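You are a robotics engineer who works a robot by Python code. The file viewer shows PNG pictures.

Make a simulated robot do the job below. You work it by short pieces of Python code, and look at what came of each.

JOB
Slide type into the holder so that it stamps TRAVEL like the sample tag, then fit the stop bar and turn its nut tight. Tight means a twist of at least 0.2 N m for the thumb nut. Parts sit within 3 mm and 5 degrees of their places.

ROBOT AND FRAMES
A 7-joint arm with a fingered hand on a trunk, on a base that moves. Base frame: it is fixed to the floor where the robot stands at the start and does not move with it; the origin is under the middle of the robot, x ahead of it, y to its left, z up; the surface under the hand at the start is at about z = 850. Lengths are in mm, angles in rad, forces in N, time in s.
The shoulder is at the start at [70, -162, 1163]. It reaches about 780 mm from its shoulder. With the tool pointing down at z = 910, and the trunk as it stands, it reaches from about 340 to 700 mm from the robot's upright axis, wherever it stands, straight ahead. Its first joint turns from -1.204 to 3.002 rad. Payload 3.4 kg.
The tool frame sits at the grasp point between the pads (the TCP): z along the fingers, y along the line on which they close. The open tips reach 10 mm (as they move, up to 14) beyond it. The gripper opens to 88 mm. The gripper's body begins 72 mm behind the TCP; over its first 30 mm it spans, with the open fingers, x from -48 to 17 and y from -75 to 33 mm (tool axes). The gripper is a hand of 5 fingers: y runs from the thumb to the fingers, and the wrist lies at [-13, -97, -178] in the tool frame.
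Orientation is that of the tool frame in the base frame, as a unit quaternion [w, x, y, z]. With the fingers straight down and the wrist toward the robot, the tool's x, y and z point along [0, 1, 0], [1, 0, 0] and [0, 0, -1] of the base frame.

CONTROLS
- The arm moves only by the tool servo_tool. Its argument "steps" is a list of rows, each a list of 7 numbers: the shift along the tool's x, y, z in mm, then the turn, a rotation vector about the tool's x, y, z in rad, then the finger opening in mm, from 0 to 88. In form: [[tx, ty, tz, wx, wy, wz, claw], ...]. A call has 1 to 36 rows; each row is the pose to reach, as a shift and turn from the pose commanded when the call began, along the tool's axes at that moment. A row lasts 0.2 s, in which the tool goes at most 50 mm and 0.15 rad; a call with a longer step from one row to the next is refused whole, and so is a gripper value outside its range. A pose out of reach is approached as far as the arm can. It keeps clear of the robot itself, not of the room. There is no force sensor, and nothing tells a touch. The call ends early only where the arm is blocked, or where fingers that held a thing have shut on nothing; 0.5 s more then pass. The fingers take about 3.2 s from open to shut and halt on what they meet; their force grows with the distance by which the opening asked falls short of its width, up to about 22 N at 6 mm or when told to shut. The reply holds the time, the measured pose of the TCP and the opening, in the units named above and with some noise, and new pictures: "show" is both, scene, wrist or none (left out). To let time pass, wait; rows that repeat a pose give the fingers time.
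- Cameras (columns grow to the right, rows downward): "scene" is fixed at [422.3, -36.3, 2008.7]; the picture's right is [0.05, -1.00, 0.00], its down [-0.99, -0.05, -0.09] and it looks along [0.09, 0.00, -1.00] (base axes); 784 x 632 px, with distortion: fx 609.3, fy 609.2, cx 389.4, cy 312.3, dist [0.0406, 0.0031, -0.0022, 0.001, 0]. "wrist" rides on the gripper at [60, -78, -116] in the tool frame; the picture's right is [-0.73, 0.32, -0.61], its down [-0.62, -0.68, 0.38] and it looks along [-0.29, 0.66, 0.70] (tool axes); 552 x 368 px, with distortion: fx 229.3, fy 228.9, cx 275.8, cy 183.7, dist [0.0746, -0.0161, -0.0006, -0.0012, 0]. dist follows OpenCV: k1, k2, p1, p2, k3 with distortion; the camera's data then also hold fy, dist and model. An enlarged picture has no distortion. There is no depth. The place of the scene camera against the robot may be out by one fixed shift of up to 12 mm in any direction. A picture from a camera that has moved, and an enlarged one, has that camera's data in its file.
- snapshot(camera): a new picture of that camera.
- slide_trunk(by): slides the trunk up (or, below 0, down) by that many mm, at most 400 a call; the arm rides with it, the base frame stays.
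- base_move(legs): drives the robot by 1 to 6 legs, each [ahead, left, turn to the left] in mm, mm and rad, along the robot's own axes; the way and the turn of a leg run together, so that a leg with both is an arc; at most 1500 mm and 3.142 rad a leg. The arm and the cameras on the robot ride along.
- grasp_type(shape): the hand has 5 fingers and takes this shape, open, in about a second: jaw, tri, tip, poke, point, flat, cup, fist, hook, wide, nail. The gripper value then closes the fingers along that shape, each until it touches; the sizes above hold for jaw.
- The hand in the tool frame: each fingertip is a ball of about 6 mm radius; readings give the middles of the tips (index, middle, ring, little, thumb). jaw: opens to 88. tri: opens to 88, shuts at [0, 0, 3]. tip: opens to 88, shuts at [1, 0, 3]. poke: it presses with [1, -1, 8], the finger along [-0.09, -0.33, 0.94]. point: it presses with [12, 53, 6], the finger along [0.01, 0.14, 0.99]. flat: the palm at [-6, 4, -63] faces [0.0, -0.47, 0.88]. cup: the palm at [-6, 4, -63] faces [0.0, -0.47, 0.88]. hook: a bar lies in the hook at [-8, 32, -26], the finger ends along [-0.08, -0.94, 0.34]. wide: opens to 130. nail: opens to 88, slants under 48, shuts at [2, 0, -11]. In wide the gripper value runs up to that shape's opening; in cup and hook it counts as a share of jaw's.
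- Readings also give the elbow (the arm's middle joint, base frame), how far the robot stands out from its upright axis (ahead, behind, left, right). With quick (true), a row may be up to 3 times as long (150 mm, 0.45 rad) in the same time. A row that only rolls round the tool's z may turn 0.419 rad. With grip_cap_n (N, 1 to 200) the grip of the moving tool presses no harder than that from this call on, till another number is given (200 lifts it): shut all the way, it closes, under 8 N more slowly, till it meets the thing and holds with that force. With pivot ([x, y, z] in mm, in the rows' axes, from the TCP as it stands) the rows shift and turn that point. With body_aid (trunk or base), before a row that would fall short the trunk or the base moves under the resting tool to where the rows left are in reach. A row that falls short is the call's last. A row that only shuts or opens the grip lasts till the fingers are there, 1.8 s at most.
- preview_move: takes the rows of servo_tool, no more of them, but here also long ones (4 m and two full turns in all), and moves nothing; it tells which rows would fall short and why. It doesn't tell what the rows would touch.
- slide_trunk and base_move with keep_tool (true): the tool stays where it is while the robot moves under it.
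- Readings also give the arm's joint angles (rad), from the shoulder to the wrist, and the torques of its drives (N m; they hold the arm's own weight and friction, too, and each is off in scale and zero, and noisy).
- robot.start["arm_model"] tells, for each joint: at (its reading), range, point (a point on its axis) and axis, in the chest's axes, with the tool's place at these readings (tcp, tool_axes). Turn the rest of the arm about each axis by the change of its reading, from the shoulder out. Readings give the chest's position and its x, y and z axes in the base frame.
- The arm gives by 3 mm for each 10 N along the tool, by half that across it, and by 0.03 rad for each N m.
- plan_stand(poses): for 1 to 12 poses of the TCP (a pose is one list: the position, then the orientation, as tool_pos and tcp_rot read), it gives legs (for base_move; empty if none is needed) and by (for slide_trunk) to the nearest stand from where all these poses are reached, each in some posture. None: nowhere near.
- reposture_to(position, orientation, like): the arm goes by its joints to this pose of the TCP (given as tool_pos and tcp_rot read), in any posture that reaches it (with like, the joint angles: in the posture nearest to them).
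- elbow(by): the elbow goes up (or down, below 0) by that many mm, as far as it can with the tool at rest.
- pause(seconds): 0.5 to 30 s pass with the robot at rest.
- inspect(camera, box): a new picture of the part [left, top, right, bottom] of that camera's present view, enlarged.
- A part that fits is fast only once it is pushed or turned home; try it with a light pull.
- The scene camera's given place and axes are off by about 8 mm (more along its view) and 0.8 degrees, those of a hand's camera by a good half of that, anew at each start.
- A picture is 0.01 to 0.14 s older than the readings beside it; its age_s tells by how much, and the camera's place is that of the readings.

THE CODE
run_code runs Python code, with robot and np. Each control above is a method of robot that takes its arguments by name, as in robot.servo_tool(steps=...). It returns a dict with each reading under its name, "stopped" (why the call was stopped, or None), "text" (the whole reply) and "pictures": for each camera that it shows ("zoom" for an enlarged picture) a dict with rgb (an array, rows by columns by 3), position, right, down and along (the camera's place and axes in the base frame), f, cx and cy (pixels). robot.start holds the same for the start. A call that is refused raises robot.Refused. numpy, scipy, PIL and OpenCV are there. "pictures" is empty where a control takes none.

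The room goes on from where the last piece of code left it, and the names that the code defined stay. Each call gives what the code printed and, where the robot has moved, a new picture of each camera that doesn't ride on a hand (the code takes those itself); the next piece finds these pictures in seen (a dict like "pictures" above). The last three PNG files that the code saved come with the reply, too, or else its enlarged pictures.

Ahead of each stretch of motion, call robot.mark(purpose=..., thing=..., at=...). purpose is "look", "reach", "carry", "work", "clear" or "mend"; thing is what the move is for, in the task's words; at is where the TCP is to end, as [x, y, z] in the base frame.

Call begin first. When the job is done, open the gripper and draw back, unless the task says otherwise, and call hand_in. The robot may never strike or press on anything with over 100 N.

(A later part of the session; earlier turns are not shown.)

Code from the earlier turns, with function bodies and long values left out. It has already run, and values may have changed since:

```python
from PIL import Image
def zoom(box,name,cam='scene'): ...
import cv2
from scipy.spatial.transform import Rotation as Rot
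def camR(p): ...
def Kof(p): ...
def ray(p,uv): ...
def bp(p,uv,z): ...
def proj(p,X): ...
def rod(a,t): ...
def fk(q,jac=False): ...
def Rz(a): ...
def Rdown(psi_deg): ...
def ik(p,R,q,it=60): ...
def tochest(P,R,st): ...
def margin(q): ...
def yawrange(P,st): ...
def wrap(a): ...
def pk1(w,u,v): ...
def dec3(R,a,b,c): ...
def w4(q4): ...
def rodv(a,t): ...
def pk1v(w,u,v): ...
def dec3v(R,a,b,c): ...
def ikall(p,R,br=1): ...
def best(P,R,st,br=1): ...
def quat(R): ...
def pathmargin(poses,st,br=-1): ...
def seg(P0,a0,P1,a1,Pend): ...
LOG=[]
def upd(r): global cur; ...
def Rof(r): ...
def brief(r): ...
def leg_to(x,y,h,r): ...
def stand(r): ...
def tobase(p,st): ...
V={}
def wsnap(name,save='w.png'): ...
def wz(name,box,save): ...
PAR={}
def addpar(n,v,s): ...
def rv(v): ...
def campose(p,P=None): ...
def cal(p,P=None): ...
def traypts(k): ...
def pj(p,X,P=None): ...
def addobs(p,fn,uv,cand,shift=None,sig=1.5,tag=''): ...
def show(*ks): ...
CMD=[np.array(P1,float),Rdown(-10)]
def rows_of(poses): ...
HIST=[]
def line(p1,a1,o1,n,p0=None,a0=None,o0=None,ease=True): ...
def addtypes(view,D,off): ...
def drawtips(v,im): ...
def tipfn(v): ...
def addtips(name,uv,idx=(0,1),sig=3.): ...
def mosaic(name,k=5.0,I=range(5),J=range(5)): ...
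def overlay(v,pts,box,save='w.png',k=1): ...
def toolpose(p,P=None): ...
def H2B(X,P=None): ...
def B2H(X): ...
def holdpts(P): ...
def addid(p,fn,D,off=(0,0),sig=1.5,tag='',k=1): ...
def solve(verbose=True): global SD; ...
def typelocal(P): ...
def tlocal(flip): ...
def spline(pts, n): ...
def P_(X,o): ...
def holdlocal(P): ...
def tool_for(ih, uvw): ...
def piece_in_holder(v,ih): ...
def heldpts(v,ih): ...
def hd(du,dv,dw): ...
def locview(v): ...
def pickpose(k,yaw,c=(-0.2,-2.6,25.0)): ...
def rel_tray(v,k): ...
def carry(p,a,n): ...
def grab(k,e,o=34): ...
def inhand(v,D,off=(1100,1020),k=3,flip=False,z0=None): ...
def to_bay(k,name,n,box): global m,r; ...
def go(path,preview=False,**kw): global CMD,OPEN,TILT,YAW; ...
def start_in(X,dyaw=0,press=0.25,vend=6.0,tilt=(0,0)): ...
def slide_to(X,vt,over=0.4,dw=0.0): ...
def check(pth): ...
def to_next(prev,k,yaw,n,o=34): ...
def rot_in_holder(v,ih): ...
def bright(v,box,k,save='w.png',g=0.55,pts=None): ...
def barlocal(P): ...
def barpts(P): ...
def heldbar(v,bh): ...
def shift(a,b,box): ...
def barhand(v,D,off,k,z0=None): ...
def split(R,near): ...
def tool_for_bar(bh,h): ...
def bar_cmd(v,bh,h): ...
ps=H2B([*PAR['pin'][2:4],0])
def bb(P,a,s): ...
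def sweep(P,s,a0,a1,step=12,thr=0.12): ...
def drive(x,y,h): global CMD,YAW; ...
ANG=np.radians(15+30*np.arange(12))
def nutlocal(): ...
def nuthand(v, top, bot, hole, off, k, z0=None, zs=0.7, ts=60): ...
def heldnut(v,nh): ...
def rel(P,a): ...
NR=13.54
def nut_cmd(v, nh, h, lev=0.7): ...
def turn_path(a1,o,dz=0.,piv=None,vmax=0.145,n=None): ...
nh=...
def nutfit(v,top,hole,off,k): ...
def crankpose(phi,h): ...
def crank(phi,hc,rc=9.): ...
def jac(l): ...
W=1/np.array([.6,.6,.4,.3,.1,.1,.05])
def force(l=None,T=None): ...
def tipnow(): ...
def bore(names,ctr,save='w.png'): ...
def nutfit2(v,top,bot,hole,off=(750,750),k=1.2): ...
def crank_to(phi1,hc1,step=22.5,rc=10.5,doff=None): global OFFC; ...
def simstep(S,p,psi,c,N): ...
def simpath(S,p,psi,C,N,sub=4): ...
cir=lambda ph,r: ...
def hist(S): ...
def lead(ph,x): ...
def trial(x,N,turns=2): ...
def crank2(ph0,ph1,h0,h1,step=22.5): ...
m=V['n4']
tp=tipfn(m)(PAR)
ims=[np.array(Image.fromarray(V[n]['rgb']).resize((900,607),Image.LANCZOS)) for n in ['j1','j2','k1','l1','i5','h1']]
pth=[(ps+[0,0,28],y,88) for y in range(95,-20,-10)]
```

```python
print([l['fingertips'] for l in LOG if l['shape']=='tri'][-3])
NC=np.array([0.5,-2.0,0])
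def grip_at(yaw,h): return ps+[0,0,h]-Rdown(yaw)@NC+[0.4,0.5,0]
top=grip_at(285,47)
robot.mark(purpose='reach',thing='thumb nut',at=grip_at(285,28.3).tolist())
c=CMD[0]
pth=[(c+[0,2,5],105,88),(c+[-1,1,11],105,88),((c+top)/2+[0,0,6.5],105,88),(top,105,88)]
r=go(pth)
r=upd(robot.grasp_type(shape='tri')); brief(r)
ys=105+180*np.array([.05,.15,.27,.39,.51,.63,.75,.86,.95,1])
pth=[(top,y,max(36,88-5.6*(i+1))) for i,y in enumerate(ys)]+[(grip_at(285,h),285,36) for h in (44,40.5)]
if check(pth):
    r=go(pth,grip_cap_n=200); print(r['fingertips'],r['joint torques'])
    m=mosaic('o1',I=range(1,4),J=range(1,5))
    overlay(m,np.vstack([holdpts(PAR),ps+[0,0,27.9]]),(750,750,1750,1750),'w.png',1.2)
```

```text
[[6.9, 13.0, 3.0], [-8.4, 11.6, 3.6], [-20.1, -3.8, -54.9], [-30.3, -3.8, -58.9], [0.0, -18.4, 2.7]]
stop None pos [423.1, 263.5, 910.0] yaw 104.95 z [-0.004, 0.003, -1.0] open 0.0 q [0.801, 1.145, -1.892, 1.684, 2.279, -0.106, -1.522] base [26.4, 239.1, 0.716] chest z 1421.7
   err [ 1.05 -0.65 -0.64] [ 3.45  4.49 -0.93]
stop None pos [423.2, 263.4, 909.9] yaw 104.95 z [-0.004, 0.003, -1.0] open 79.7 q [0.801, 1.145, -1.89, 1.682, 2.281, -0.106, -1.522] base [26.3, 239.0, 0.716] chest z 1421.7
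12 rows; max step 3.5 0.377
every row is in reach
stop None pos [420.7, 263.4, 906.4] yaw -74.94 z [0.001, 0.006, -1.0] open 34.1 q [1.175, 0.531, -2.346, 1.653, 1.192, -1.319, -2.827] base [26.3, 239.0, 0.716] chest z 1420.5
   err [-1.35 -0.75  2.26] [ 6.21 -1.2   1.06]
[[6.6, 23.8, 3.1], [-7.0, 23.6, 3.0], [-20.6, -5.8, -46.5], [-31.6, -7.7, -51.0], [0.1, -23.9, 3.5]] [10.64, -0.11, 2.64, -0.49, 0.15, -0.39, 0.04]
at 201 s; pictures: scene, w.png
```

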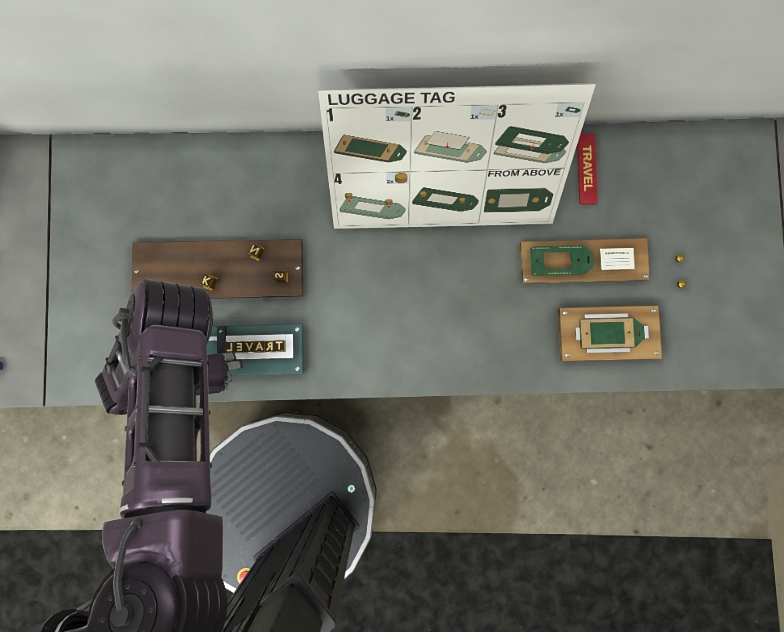

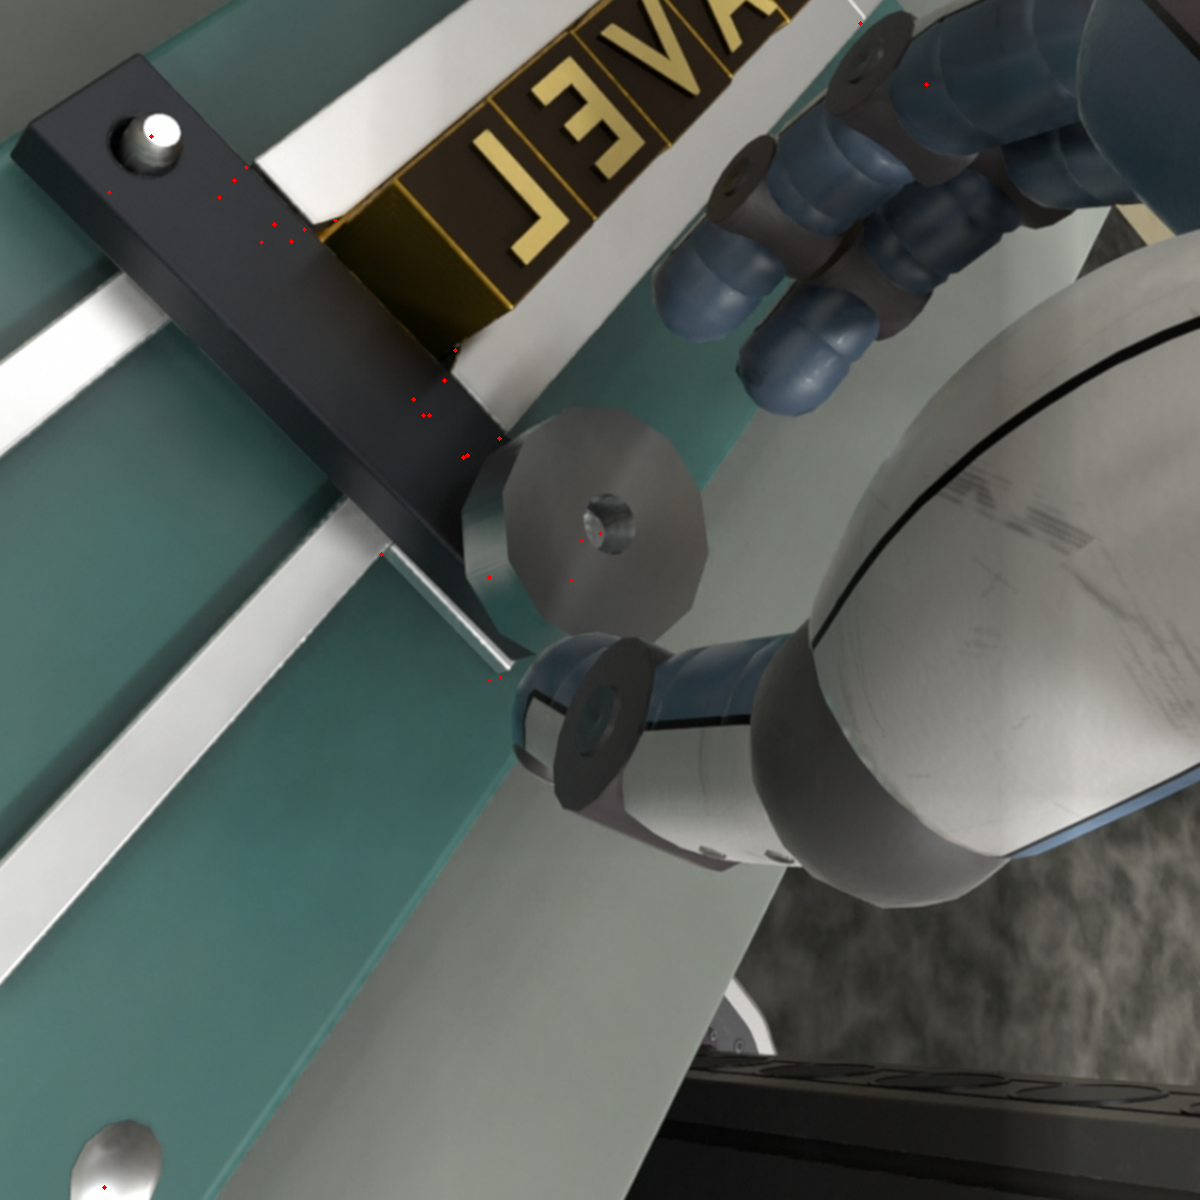

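```python
m=V['o1']
addid(m,holdpts,{16:(162,130),4:(256,161),5:(314,223),8:(453,371),36:(510,669),38:(390,545)},(750,750),k=1.2,tag='o1')
locview(m)
pt,Rt=toolpose(m); print('tool-cmd',pt-CMD[0])
x=nutfit(m,[(567,408),(620,409),(668,439),(700,489),(708,551),(693,606),(523,436),(503,491),(509,557),(543,616)],[(609,524)],(750,750),1.2)
c=ps+[x[2],x[3],x[0]]; ring=NR*np.c_[np.cos(ANG+x[1]),np.sin(ANG+x[1]),0*ANG]
mm=dict(m); 
overlay(m,np.vstack([c,c+ring,c+ring-[0,0,9],holdpts(PAR)]),(1000,950,1450,1400),'w.png',2.6)
a=np.array(Image.open('w.png')).astype(float); Image.fromarray((255*(a/255)**.6).astype(np.uint8)).save('w.png')
```

```text
vo1 [ 0.02  1.36 -0.37  0.75 -0.96 -0.78] sd [0.15 0.29 0.42 3.96 3.66 2.92] maxres 0.7
tool-cmd [-0.79 -0.16  1.  ]
nut top h 27.89 flat normal 20.1 (mod 30) [ 0.11 -0.1 ] maxres 2.3
at 201 s; pictures: w.png
```

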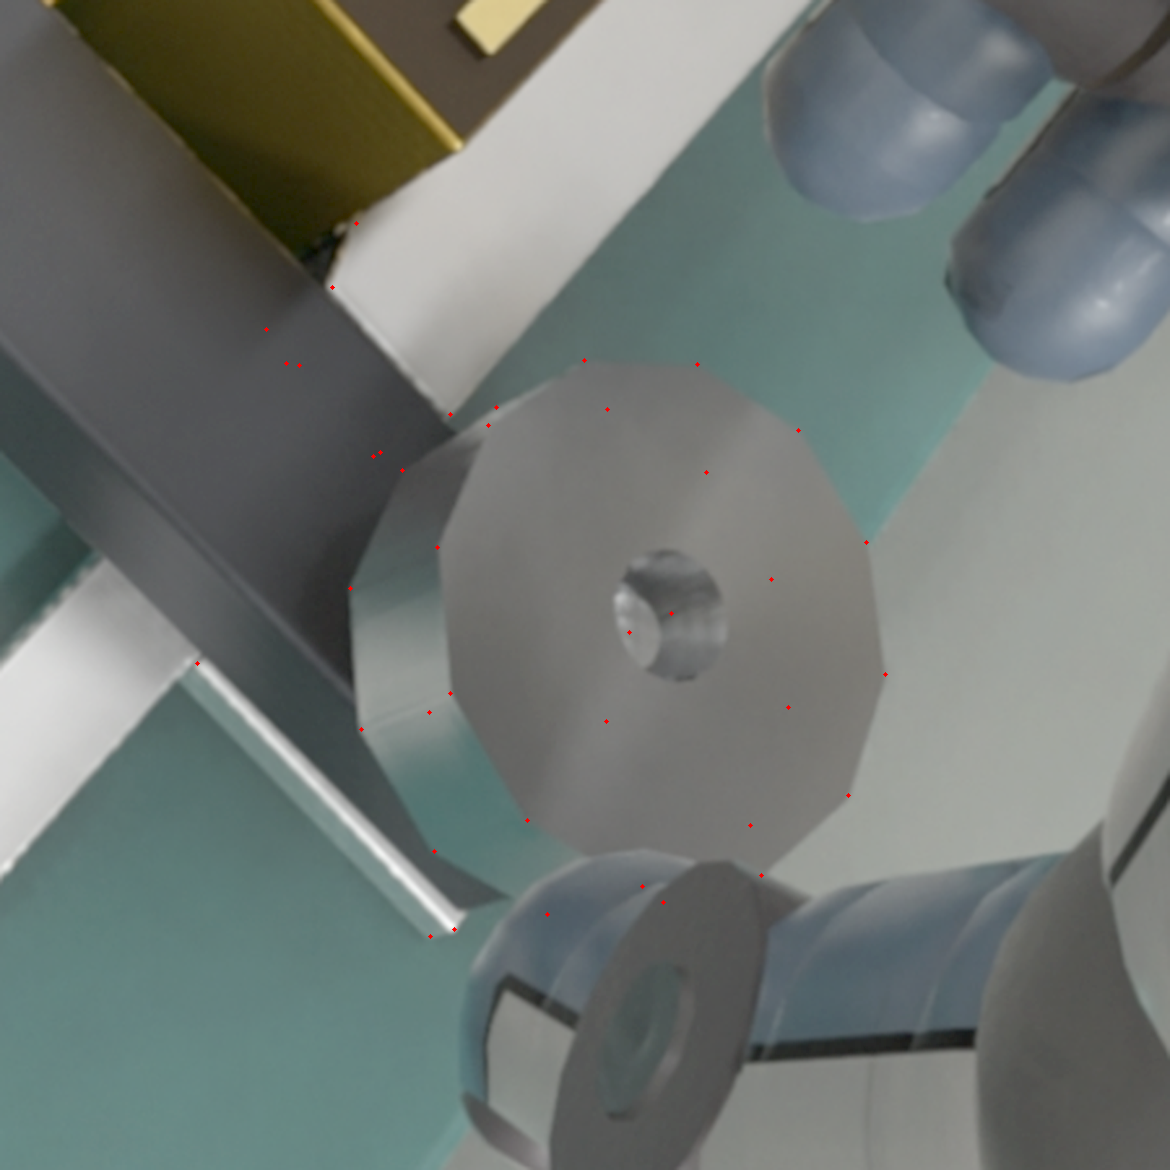

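```python
def grip_at(yaw,h,dy=0.): return ps+[0,0,h]-Rdown(yaw)@(NC+[0,dy,0])+[0.8,0.4,0]
pth=[(grip_at(285,h,dy),285,36) for h,dy in ((37,1),(32.5,1),(29,.6),(27.3,0))]
pth+=[(pth[-1][0],285,0)]
r=go(pth,grip_cap_n=200); print(r['fingertips'],r['joint torques'])
m=mosaic('o2',I=range(1,4),J=range(1,5))
overlay(m,np.vstack([holdpts(PAR),ps+[0,0,27.9]]),(750,750,1750,1750),'w.png',1.2)
```

```text
stop None pos [420.9, 264.3, 891.2] yaw -75.05 z [-0.001, 0.006, -1.0] open 17.8 q [1.14, 0.513, -2.342, 1.593, 1.189, -1.297, -2.845] base [26.3, 239.1, 0.716] chest z 1420.5
   err [-1.55  0.25  0.26] [ 5.95  0.78 -0.93]
[[8.3, 13.8, 3.1], [-7.2, 11.8, 2.7], [-21.3, -6.0, -51.0], [-29.5, -7.0, -56.0], [0.8, -18.0, 1.8]] [11.88, 0.88, 2.47, -0.69, 0.08, -0.77, 0.09]
at 203 s; pictures: scene, w.png
```

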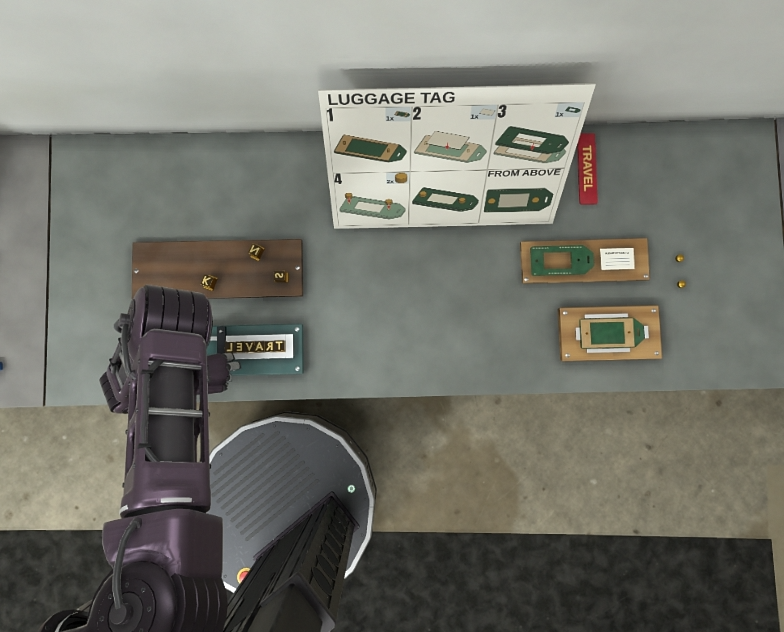

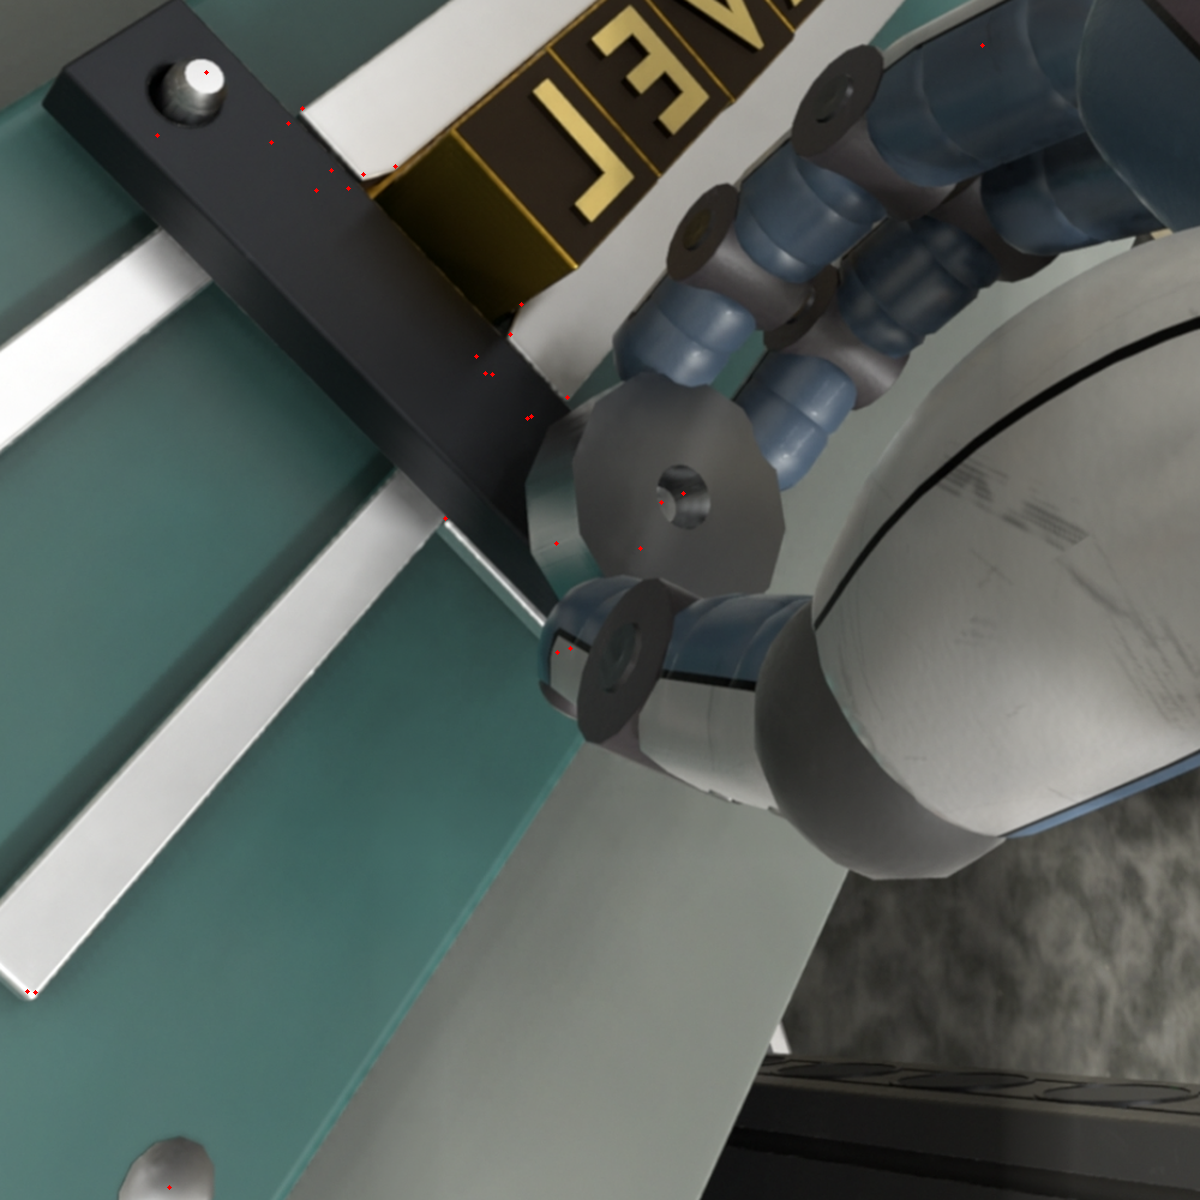

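```python
def stroke(y0,y1,h0,h1,o=0,vmax=0.147,e=None):
    D=np.radians(y1-y0); n=int(np.ceil(abs(D)/vmax))+2; s=np.arange(1,n+1)/n; e=min(.5,2./n); vm=1/(1-e)
    s=np.where(s<e,vm*s*s/(2*e),np.where(s>1-e,1-vm*(1-s)**2/(2*e),vm*(s-e/2)))
    return [(grip_at(y0+(y1-y0)*t,h0+(h1-h0)*t),y0+(y1-y0)*t,o) for t in s]
def cmpnut(names,box=(1140,1010,1440,1310),save='w2.png',k=3):
    x0,y0,x1,y1=box; ims=[]
    for n in names:
        a=V[n]['rgb'][y0:y1,x0:x1].astype(float); a=(255*(a/255)**.7).astype(np.uint8)
        ims.append(np.array(Image.fromarray(a).resize((int((x1-x0)*k),int((y1-y0)*k)),Image.LANCZOS)))
    Image.fromarray(np.hstack(ims)).save(save)
pth=stroke(285,207,26.8,26.0)
if check(pth):
    robot.mark(purpose='work',thing='thumb nut',at=pth[-1][0].tolist())
    r=go(pth); print(r['fingertips'],r['joint torques'])
    m=mosaic('o3',I=range(1,4),J=range(1,5))
    overlay(m,np.vstack([holdpts(PAR),ps+[0,0,27.9]]),(750,750,1750,1750),'w.png',1.2); cmpnut(['o2','o3'])
```

```text
12 rows; max step 0.5 0.136
every row is in reach
stop None pos [419.9, 266.2, 889.9] yaw -153.34 z [-0.005, 0.003, -1.0] open 15.2 q [0.99, 0.717, -1.974, 1.278, 1.861, -1.152, -2.463] base [26.3, 239.1, 0.716] chest z 1421.1
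   err [-0.51  0.55  0.26] [ 3.14  5.12 -5.98]
[[8.3, 13.8, 3.1], [-5.9, 11.7, 2.5], [-20.8, -3.7, -54.7], [-31.3, -4.9, -58.0], [-2.1, -16.3, 1.7]] [8.92, 2.76, 2.23, -1.75, -0.05, -0.23, 0.17]
at 206 s; pictures: scene, w.png, w2.png
```

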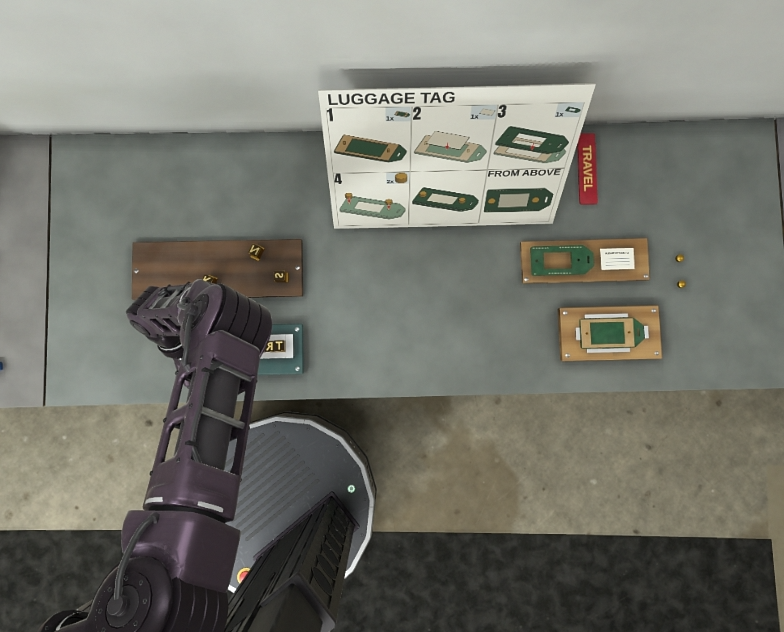

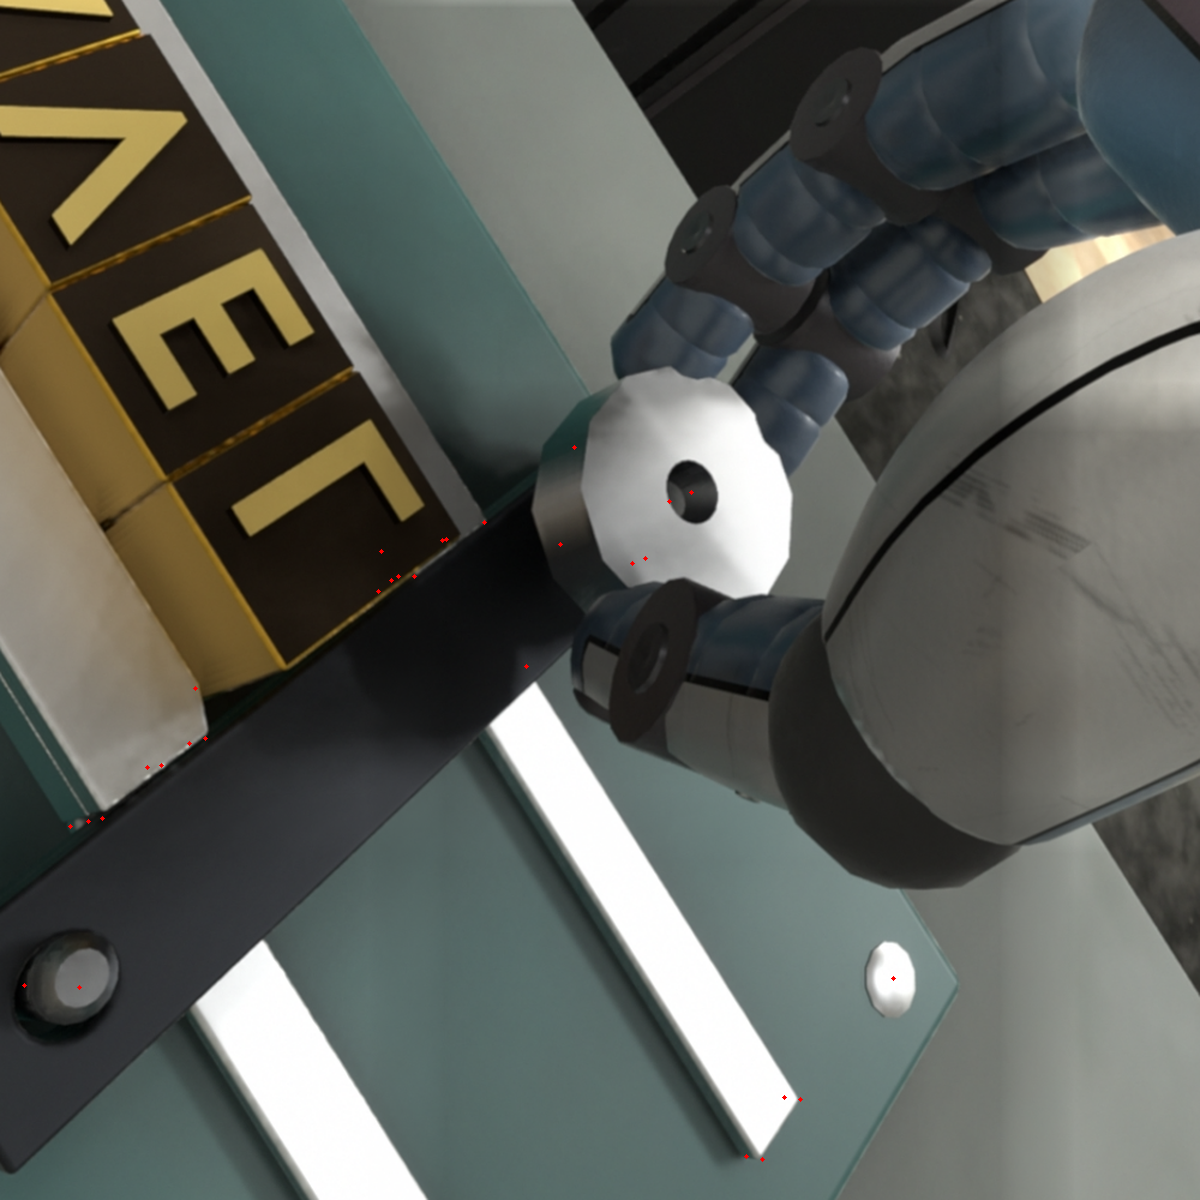

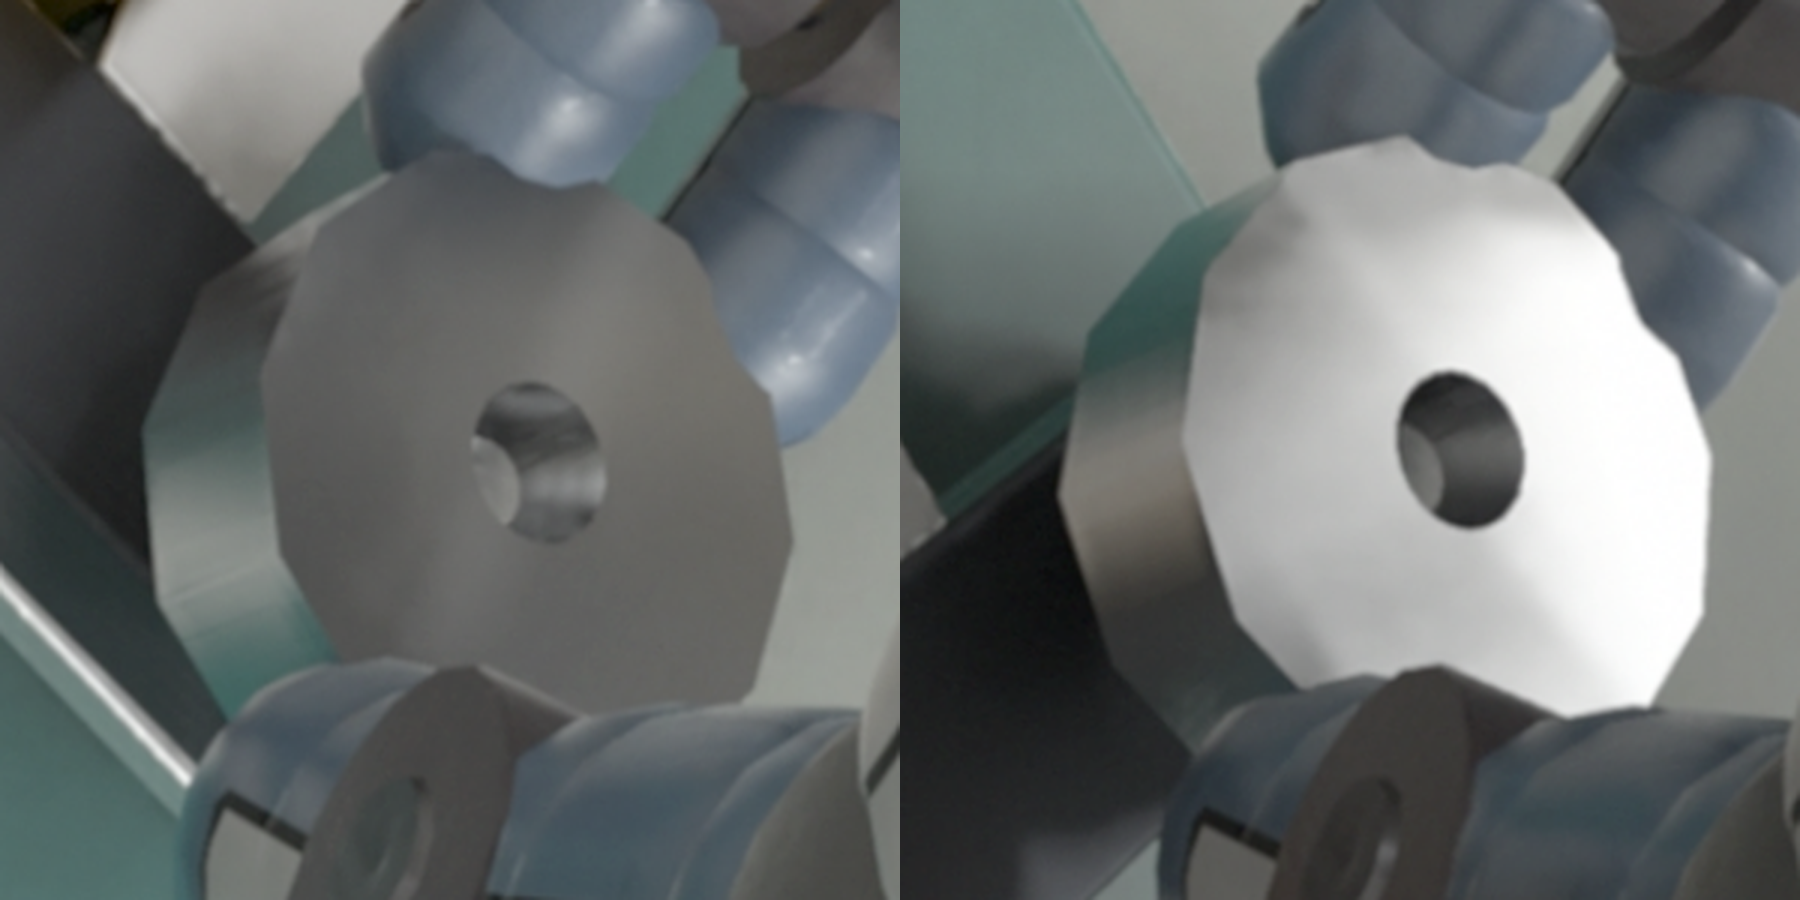

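```python
m=V['o2']
addid(m,holdpts,{16:(204,76),4:(300,113),5:(362,179),8:(509,339),38:(444,523),0:(31,998)} if False else {16:(204,76),4:(300,113),5:(362,179),8:(509,339),38:(444,523)},(750,750),k=1.2,tag='o2'); locview(m)
x2=nutfit(m,[(319,228),(262,375),(279,551),(792,541),(753,690),(689,240),(770,395),(433,152)],[(538,462)],(1140,1010),3)
m=V['o3']
H=holdpts(PAR); uv=(pj(m,H)-750+.5)*1.2-.5
print({i:u.round().tolist() for i,u in enumerate(uv) if (u>0).all() and (u<1200).all() and i<20})
addid(m,holdpts,{16:(83,979),4:(105,812),5:(209,733),6:(198,684),19:(890,979),9:(485,520)},(750,750),k=1.2,tag='o3'); locview(m)
x3=nutfit(m,[(506,135),(392,163),(306,272),(283,440),(337,619),(811,461),(803,614)],[(560,450)],(1140,1010),3)
def wrench(l,T):
    J=jac(l); dt=np.array(l['joint torques'])-T
    A=np.c_[J[:,:3],J[:,5]]*W[:,None]; s=np.linalg.lstsq(A,dt*W,rcond=None)[0]
    return s,np.sqrt(np.diag(np.linalg.inv(A.T@A)))
print(wrench(LOG[-1],np.array([9.77,1.1,3.48,-0.05,0.47,-0.41,0.10])))
for l in LOG:
    if 166<l['time']<177: print(l['time'],l['joint angles'],l['joint torques'])
```

```text
vo2 [ 0.29 -0.46  0.08 -0.25 -0.5  -0.59] sd [0.12 0.32 0.46 3.94 3.69 3.2 ] maxres 0.3
nut top h 28.22 flat normal 19.1 (mod 30) [ 0.03 -0.04] maxres 3.7
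{2: [762.0, 1159.0], 3: [800.0, 1099.0], 4: [102.0, 818.0], 5: [205.0, 738.0], 6: [195.0, 688.0], 7: [381.0, 551.0], 8: [414.0, 576.0], 9: [484.0, 522.0], 16: [79.0, 987.0], 17: [669.0, 501.0], 19: [893.0, 978.0]}
vo3 [ 0.53 -0.1   0.49  0.59  1.64  5.03] sd [0.14 0.13 0.38 3.24 3.78 1.93] maxres 0.7
nut top h 27.80 flat normal 15.6 (mod 30) [ 0.01 -0.03] maxres 4.7
(array([ 2.15, -1.97, -4.36, -0.08]), array([0.53, 0.44, 1.08, 0.06]))
166.8 [0.845, 0.775, -1.669, 1.339, 1.665, -1.314, -2.358] [10.72, 2.46, 3.39, 0.11, 0.34, -0.35, 0.12]
168.0 [0.908, 0.75, -1.801, 1.319, 1.73, -1.243, -2.36] [9.8, 1.15, 3.49, 0.0, 0.38, -0.37, 0.13]
168.8 [0.901, 0.74, -1.799, 1.299, 1.731, -1.241, -2.372] [9.74, 1.03, 3.46, -0.1, 0.57, -0.46, 0.07]
169.8 [0.895, 0.735, -1.798, 1.286, 1.733, -1.243, -2.379] [8.76, 0.99, 2.7, -0.66, 0.2, 0.15, -0.02]
176.0 [0.44, 1.009, -1.63, 1.88, 2.862, 1.044, -1.121] [3.6, 3.97, 1.81, 0.31, 0.04, 0.08, 0.08]
176.6 [0.433, 1.012, -1.63, 1.885, 2.855, 1.047, -1.115] [5.13, 4.39, 2.2, 0.84, -0.37, 0.16, 0.12]
at 206 s; pictures: none, as the robot has not moved
```

```python
NUT={'l2':(27.86,29.2),'n1':(27.84,29.0),'n2':(28.09,12.6),'n3':(28.14,10.1),'n4':(28.17,20.7),'o1':(27.89,20.1),'o2':(28.22,19.1),'o3':(27.8,15.6)}
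def unwrap(nme,h,a,dxy=(0,0)):
    v=V[nme]; cam=cal(v)['position']-ps; ca=np.degrees(np.arctan2(cam[1],cam[0]))
    ph=np.arange(0,360,.2); out=[]
    g=v['rgb'].astype(np.float32).mean(2)
    for kind in('rim','bore'):
        if kind=='rim':
            r=NR*np.cos(np.pi/12)/np.cos(np.radians((ph-a+15)%30-15)); zz=np.linspace(-1,-8,50); vis=np.cos(np.radians(ph-ca))>.25
        else:
            r=0*ph+3.3; zz=np.linspace(-.4,-3.4,50); vis=np.cos(np.radians(ph-ca))<-.3
        P=np.stack([np.tile(r*np.cos(np.radians(ph)),(50,1)),np.tile(r*np.sin(np.radians(ph)),(50,1)),np.tile(h+zz[:,None],(1,len(ph)))],-1)+ps+[dxy[0],dxy[1],0]
        uv=pj(v,P.reshape(-1,3)).reshape(50,-1,2).astype(np.float32)
        im=cv2.remap(g,uv[...,0],uv[...,1],cv2.INTER_CUBIC); s=15 if kind=='rim' else 50
        hp=im/cv2.GaussianBlur(im,(0,0),sigmaX=s,sigmaY=12)-1
        out.append(((128+hp*(1200 if kind=='rim' else 600)).clip(0,255)*vis).astype(np.uint8))
    im=np.vstack(out+[np.full((4,len(ph)),255,np.uint8)]); cv2.putText(im,nme,(2,20),0,.7,255,2)
    for t in range(0,360,30): cv2.putText(im,str(t),(t*5,100),0,.4,255,1)
    return im
Image.fromarray(np.vstack([unwrap(k,*v) for k,v in NUT.items()])).save('w.png')
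ims=[]
for nme,(h,a) in list(NUT.items())[-3:]:
    v=V[nme]; x0,y0=pj(v,(ps+[0,0,h])[None])[0].round().astype(int)
    a=v['rgb'][y0-35:y0+35,x0-35:x0+35].astype(float); a=(a/a[25:45,30:45].mean()*120).clip(0,255).astype(np.uint8)
    ims.append(np.array(Image.fromarray(a).resize((560,560),Image.LANCZOS)))
Image.fromarray(np.hstack(ims)).save('w2.png')
```

```text
at 206 s; pictures: w.png, w2.png
```

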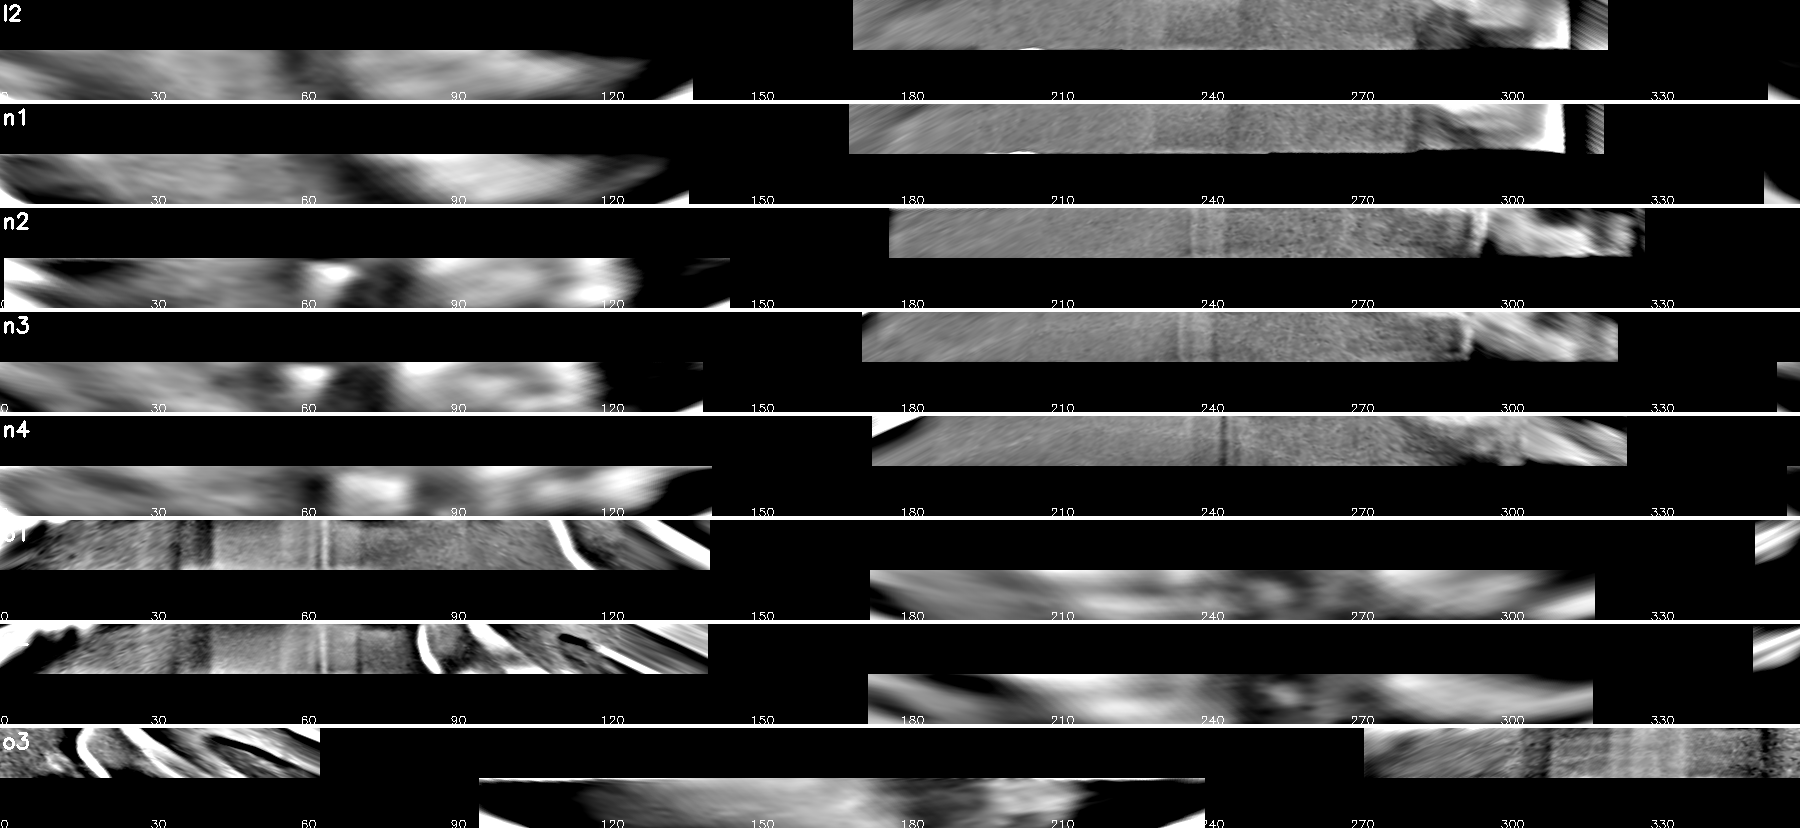

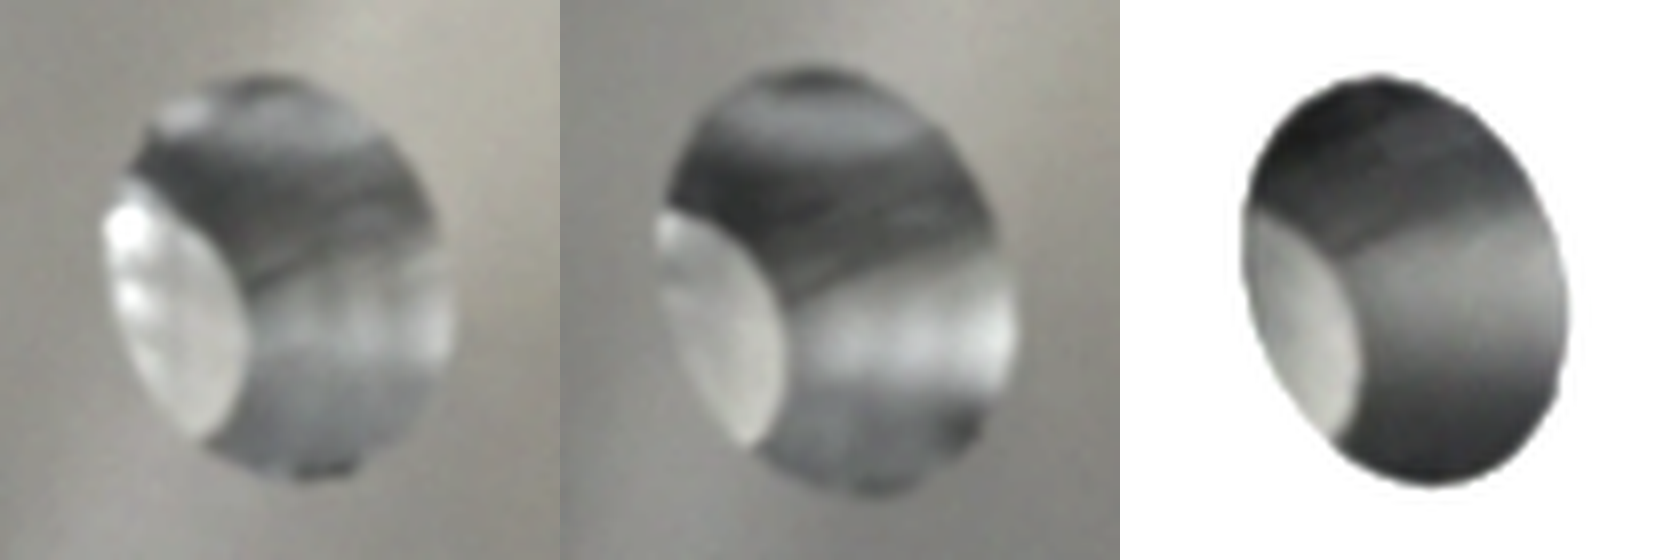

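```python
def avgzoom(box=(232,192,292,252),n=8):
    ps_=[robot.inspect(camera='wrist',box=list(box))['pictures']['zoom'] for i in range(n)]
    p=ps_[0]; im=np.mean([q['rgb'].astype(np.float32) for q in ps_],0)
    s=229.3*5/p['f']; M_=np.array([[s,0,1350-s*p['cx']],[0,s,910-s*p['cy']]])
    return cv2.warpAffine(cv2.GaussianBlur(im,(0,0),.6),M_,(2700,1820),flags=cv2.INTER_CUBIC)
A3=avgzoom()
def unb(nme,h,img=None,a=0,kind='bore'):
    v=V[nme]; cam=cal(v)['position']-ps; ca=np.degrees(np.arctan2(cam[1],cam[0]))
    g=(v['rgb'] if img is None else img).astype(np.float32).mean(2)
    ph=ca+180+np.arange(-75,75,.2); zz=np.linspace(-.2,-4,200); r=3.3
    P=np.stack(np.broadcast_arrays(r*np.cos(np.radians(ph))[None],r*np.sin(np.radians(ph))[None],h+zz[:,None]),-1)+ps
    uv=pj(v,P.reshape(-1,3)).reshape(200,-1,2).astype(np.float32)
    im=cv2.remap(g,uv[...,0],uv[...,1],cv2.INTER_CUBIC); hp=im/cv2.GaussianBlur(im,(0,0),16)-1
    o=(128+hp*2200).clip(0,255).astype(np.uint8)
    for t in range(int(ph[0]//15+1)*15,int(ph[-1]),15): cv2.putText(o,str(t%360),(int((t-ph[0])*5),195),0,.45,255,1)
    cv2.putText(o,nme,(350,20),0,.7,255,2); return o
Image.fromarray(np.hstack([np.vstack([unb('o1',27.89),unb('o2',28.22),unb('o3',27.8,A3),unb('k5',28.3)]),np.vstack([unb('n1',27.84),unb('n2',28.09),unb('n3',28.14),unb('n4',28.17)])])).save('w.png')
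```

```text
at 206 s; pictures: w.png
```

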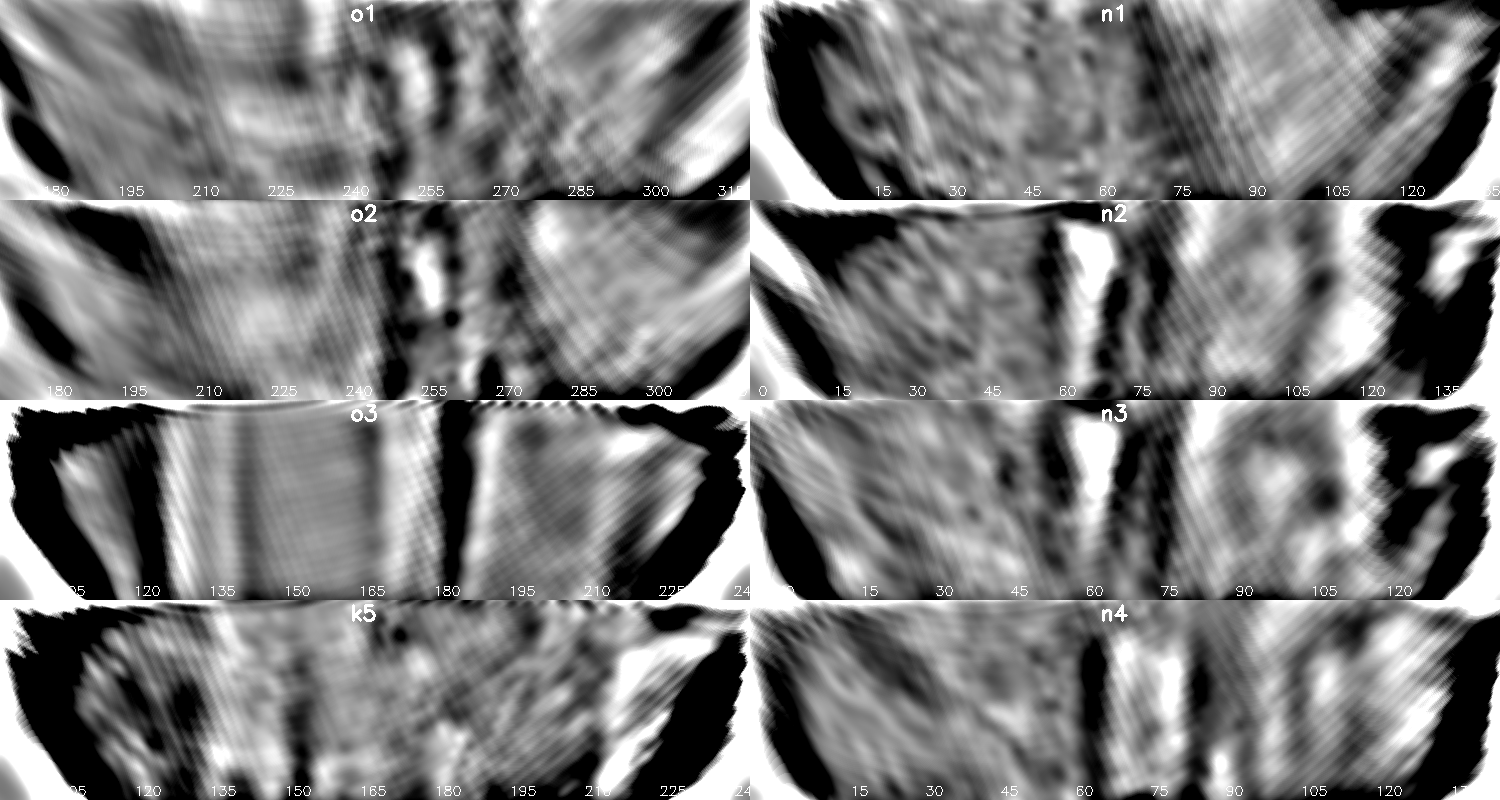

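```python
pth=stroke(207,193,26.0,26.0)
robot.mark(purpose='work',thing='thumb nut',at=pth[-1][0].tolist())
r=go(pth); print(r['fingertips'],r['joint torques'])
m=mosaic('o4',I=range(1,4),J=range(1,5))
overlay(m,np.vstack([holdpts(PAR),ps+[0,0,27.9]]),(750,750,1750,1750),'w.png',1.2); cmpnut(['o3','o4'])
def ids(m):
    uv=(pj(m,holdpts(PAR))-750+.5)*1.2-.5
    print({i:u.round().tolist() for i,u in enumerate(uv) if (u>0).all() and (u<1200).all() and (i<20 or 36<=i<=38)})
ids(m)
```

```text
stop None pos [420.2, 268.9, 890.4] yaw -167.18 z [-0.006, 0.005, -1.0] open 15.2 q [0.969, 0.768, -1.944, 1.276, 1.965, -1.073, -2.368] base [26.3, 239.1, 0.716] chest z 1420.6
   err [-0.16  2.75  0.76] [ 4.98  6.26 -3.08]
[[8.0, 14.4, 2.6], [-5.9, 11.7, 2.5], [-20.8, -3.7, -54.7], [-31.3, -4.9, -58.0], [0.4, -17.2, 2.1]] [8.39, 3.53, 1.7, -2.03, -0.25, -0.59, 0.21]
{2: [838.0, 1048.0], 3: [862.0, 985.0], 4: [167.0, 953.0], 5: [249.0, 844.0], 6: [227.0, 798.0], 7: [378.0, 606.0], 8: [416.0, 621.0], 9: [472.0, 547.0], 16: [189.0, 1127.0], 17: [652.0, 491.0], 19: [923.0, 848.0], 36: [628.0, 526.0], 37: [538.0, 435.0], 38: [537.0, 665.0]}
at 207 s; pictures: scene, w.png, w2.png
```

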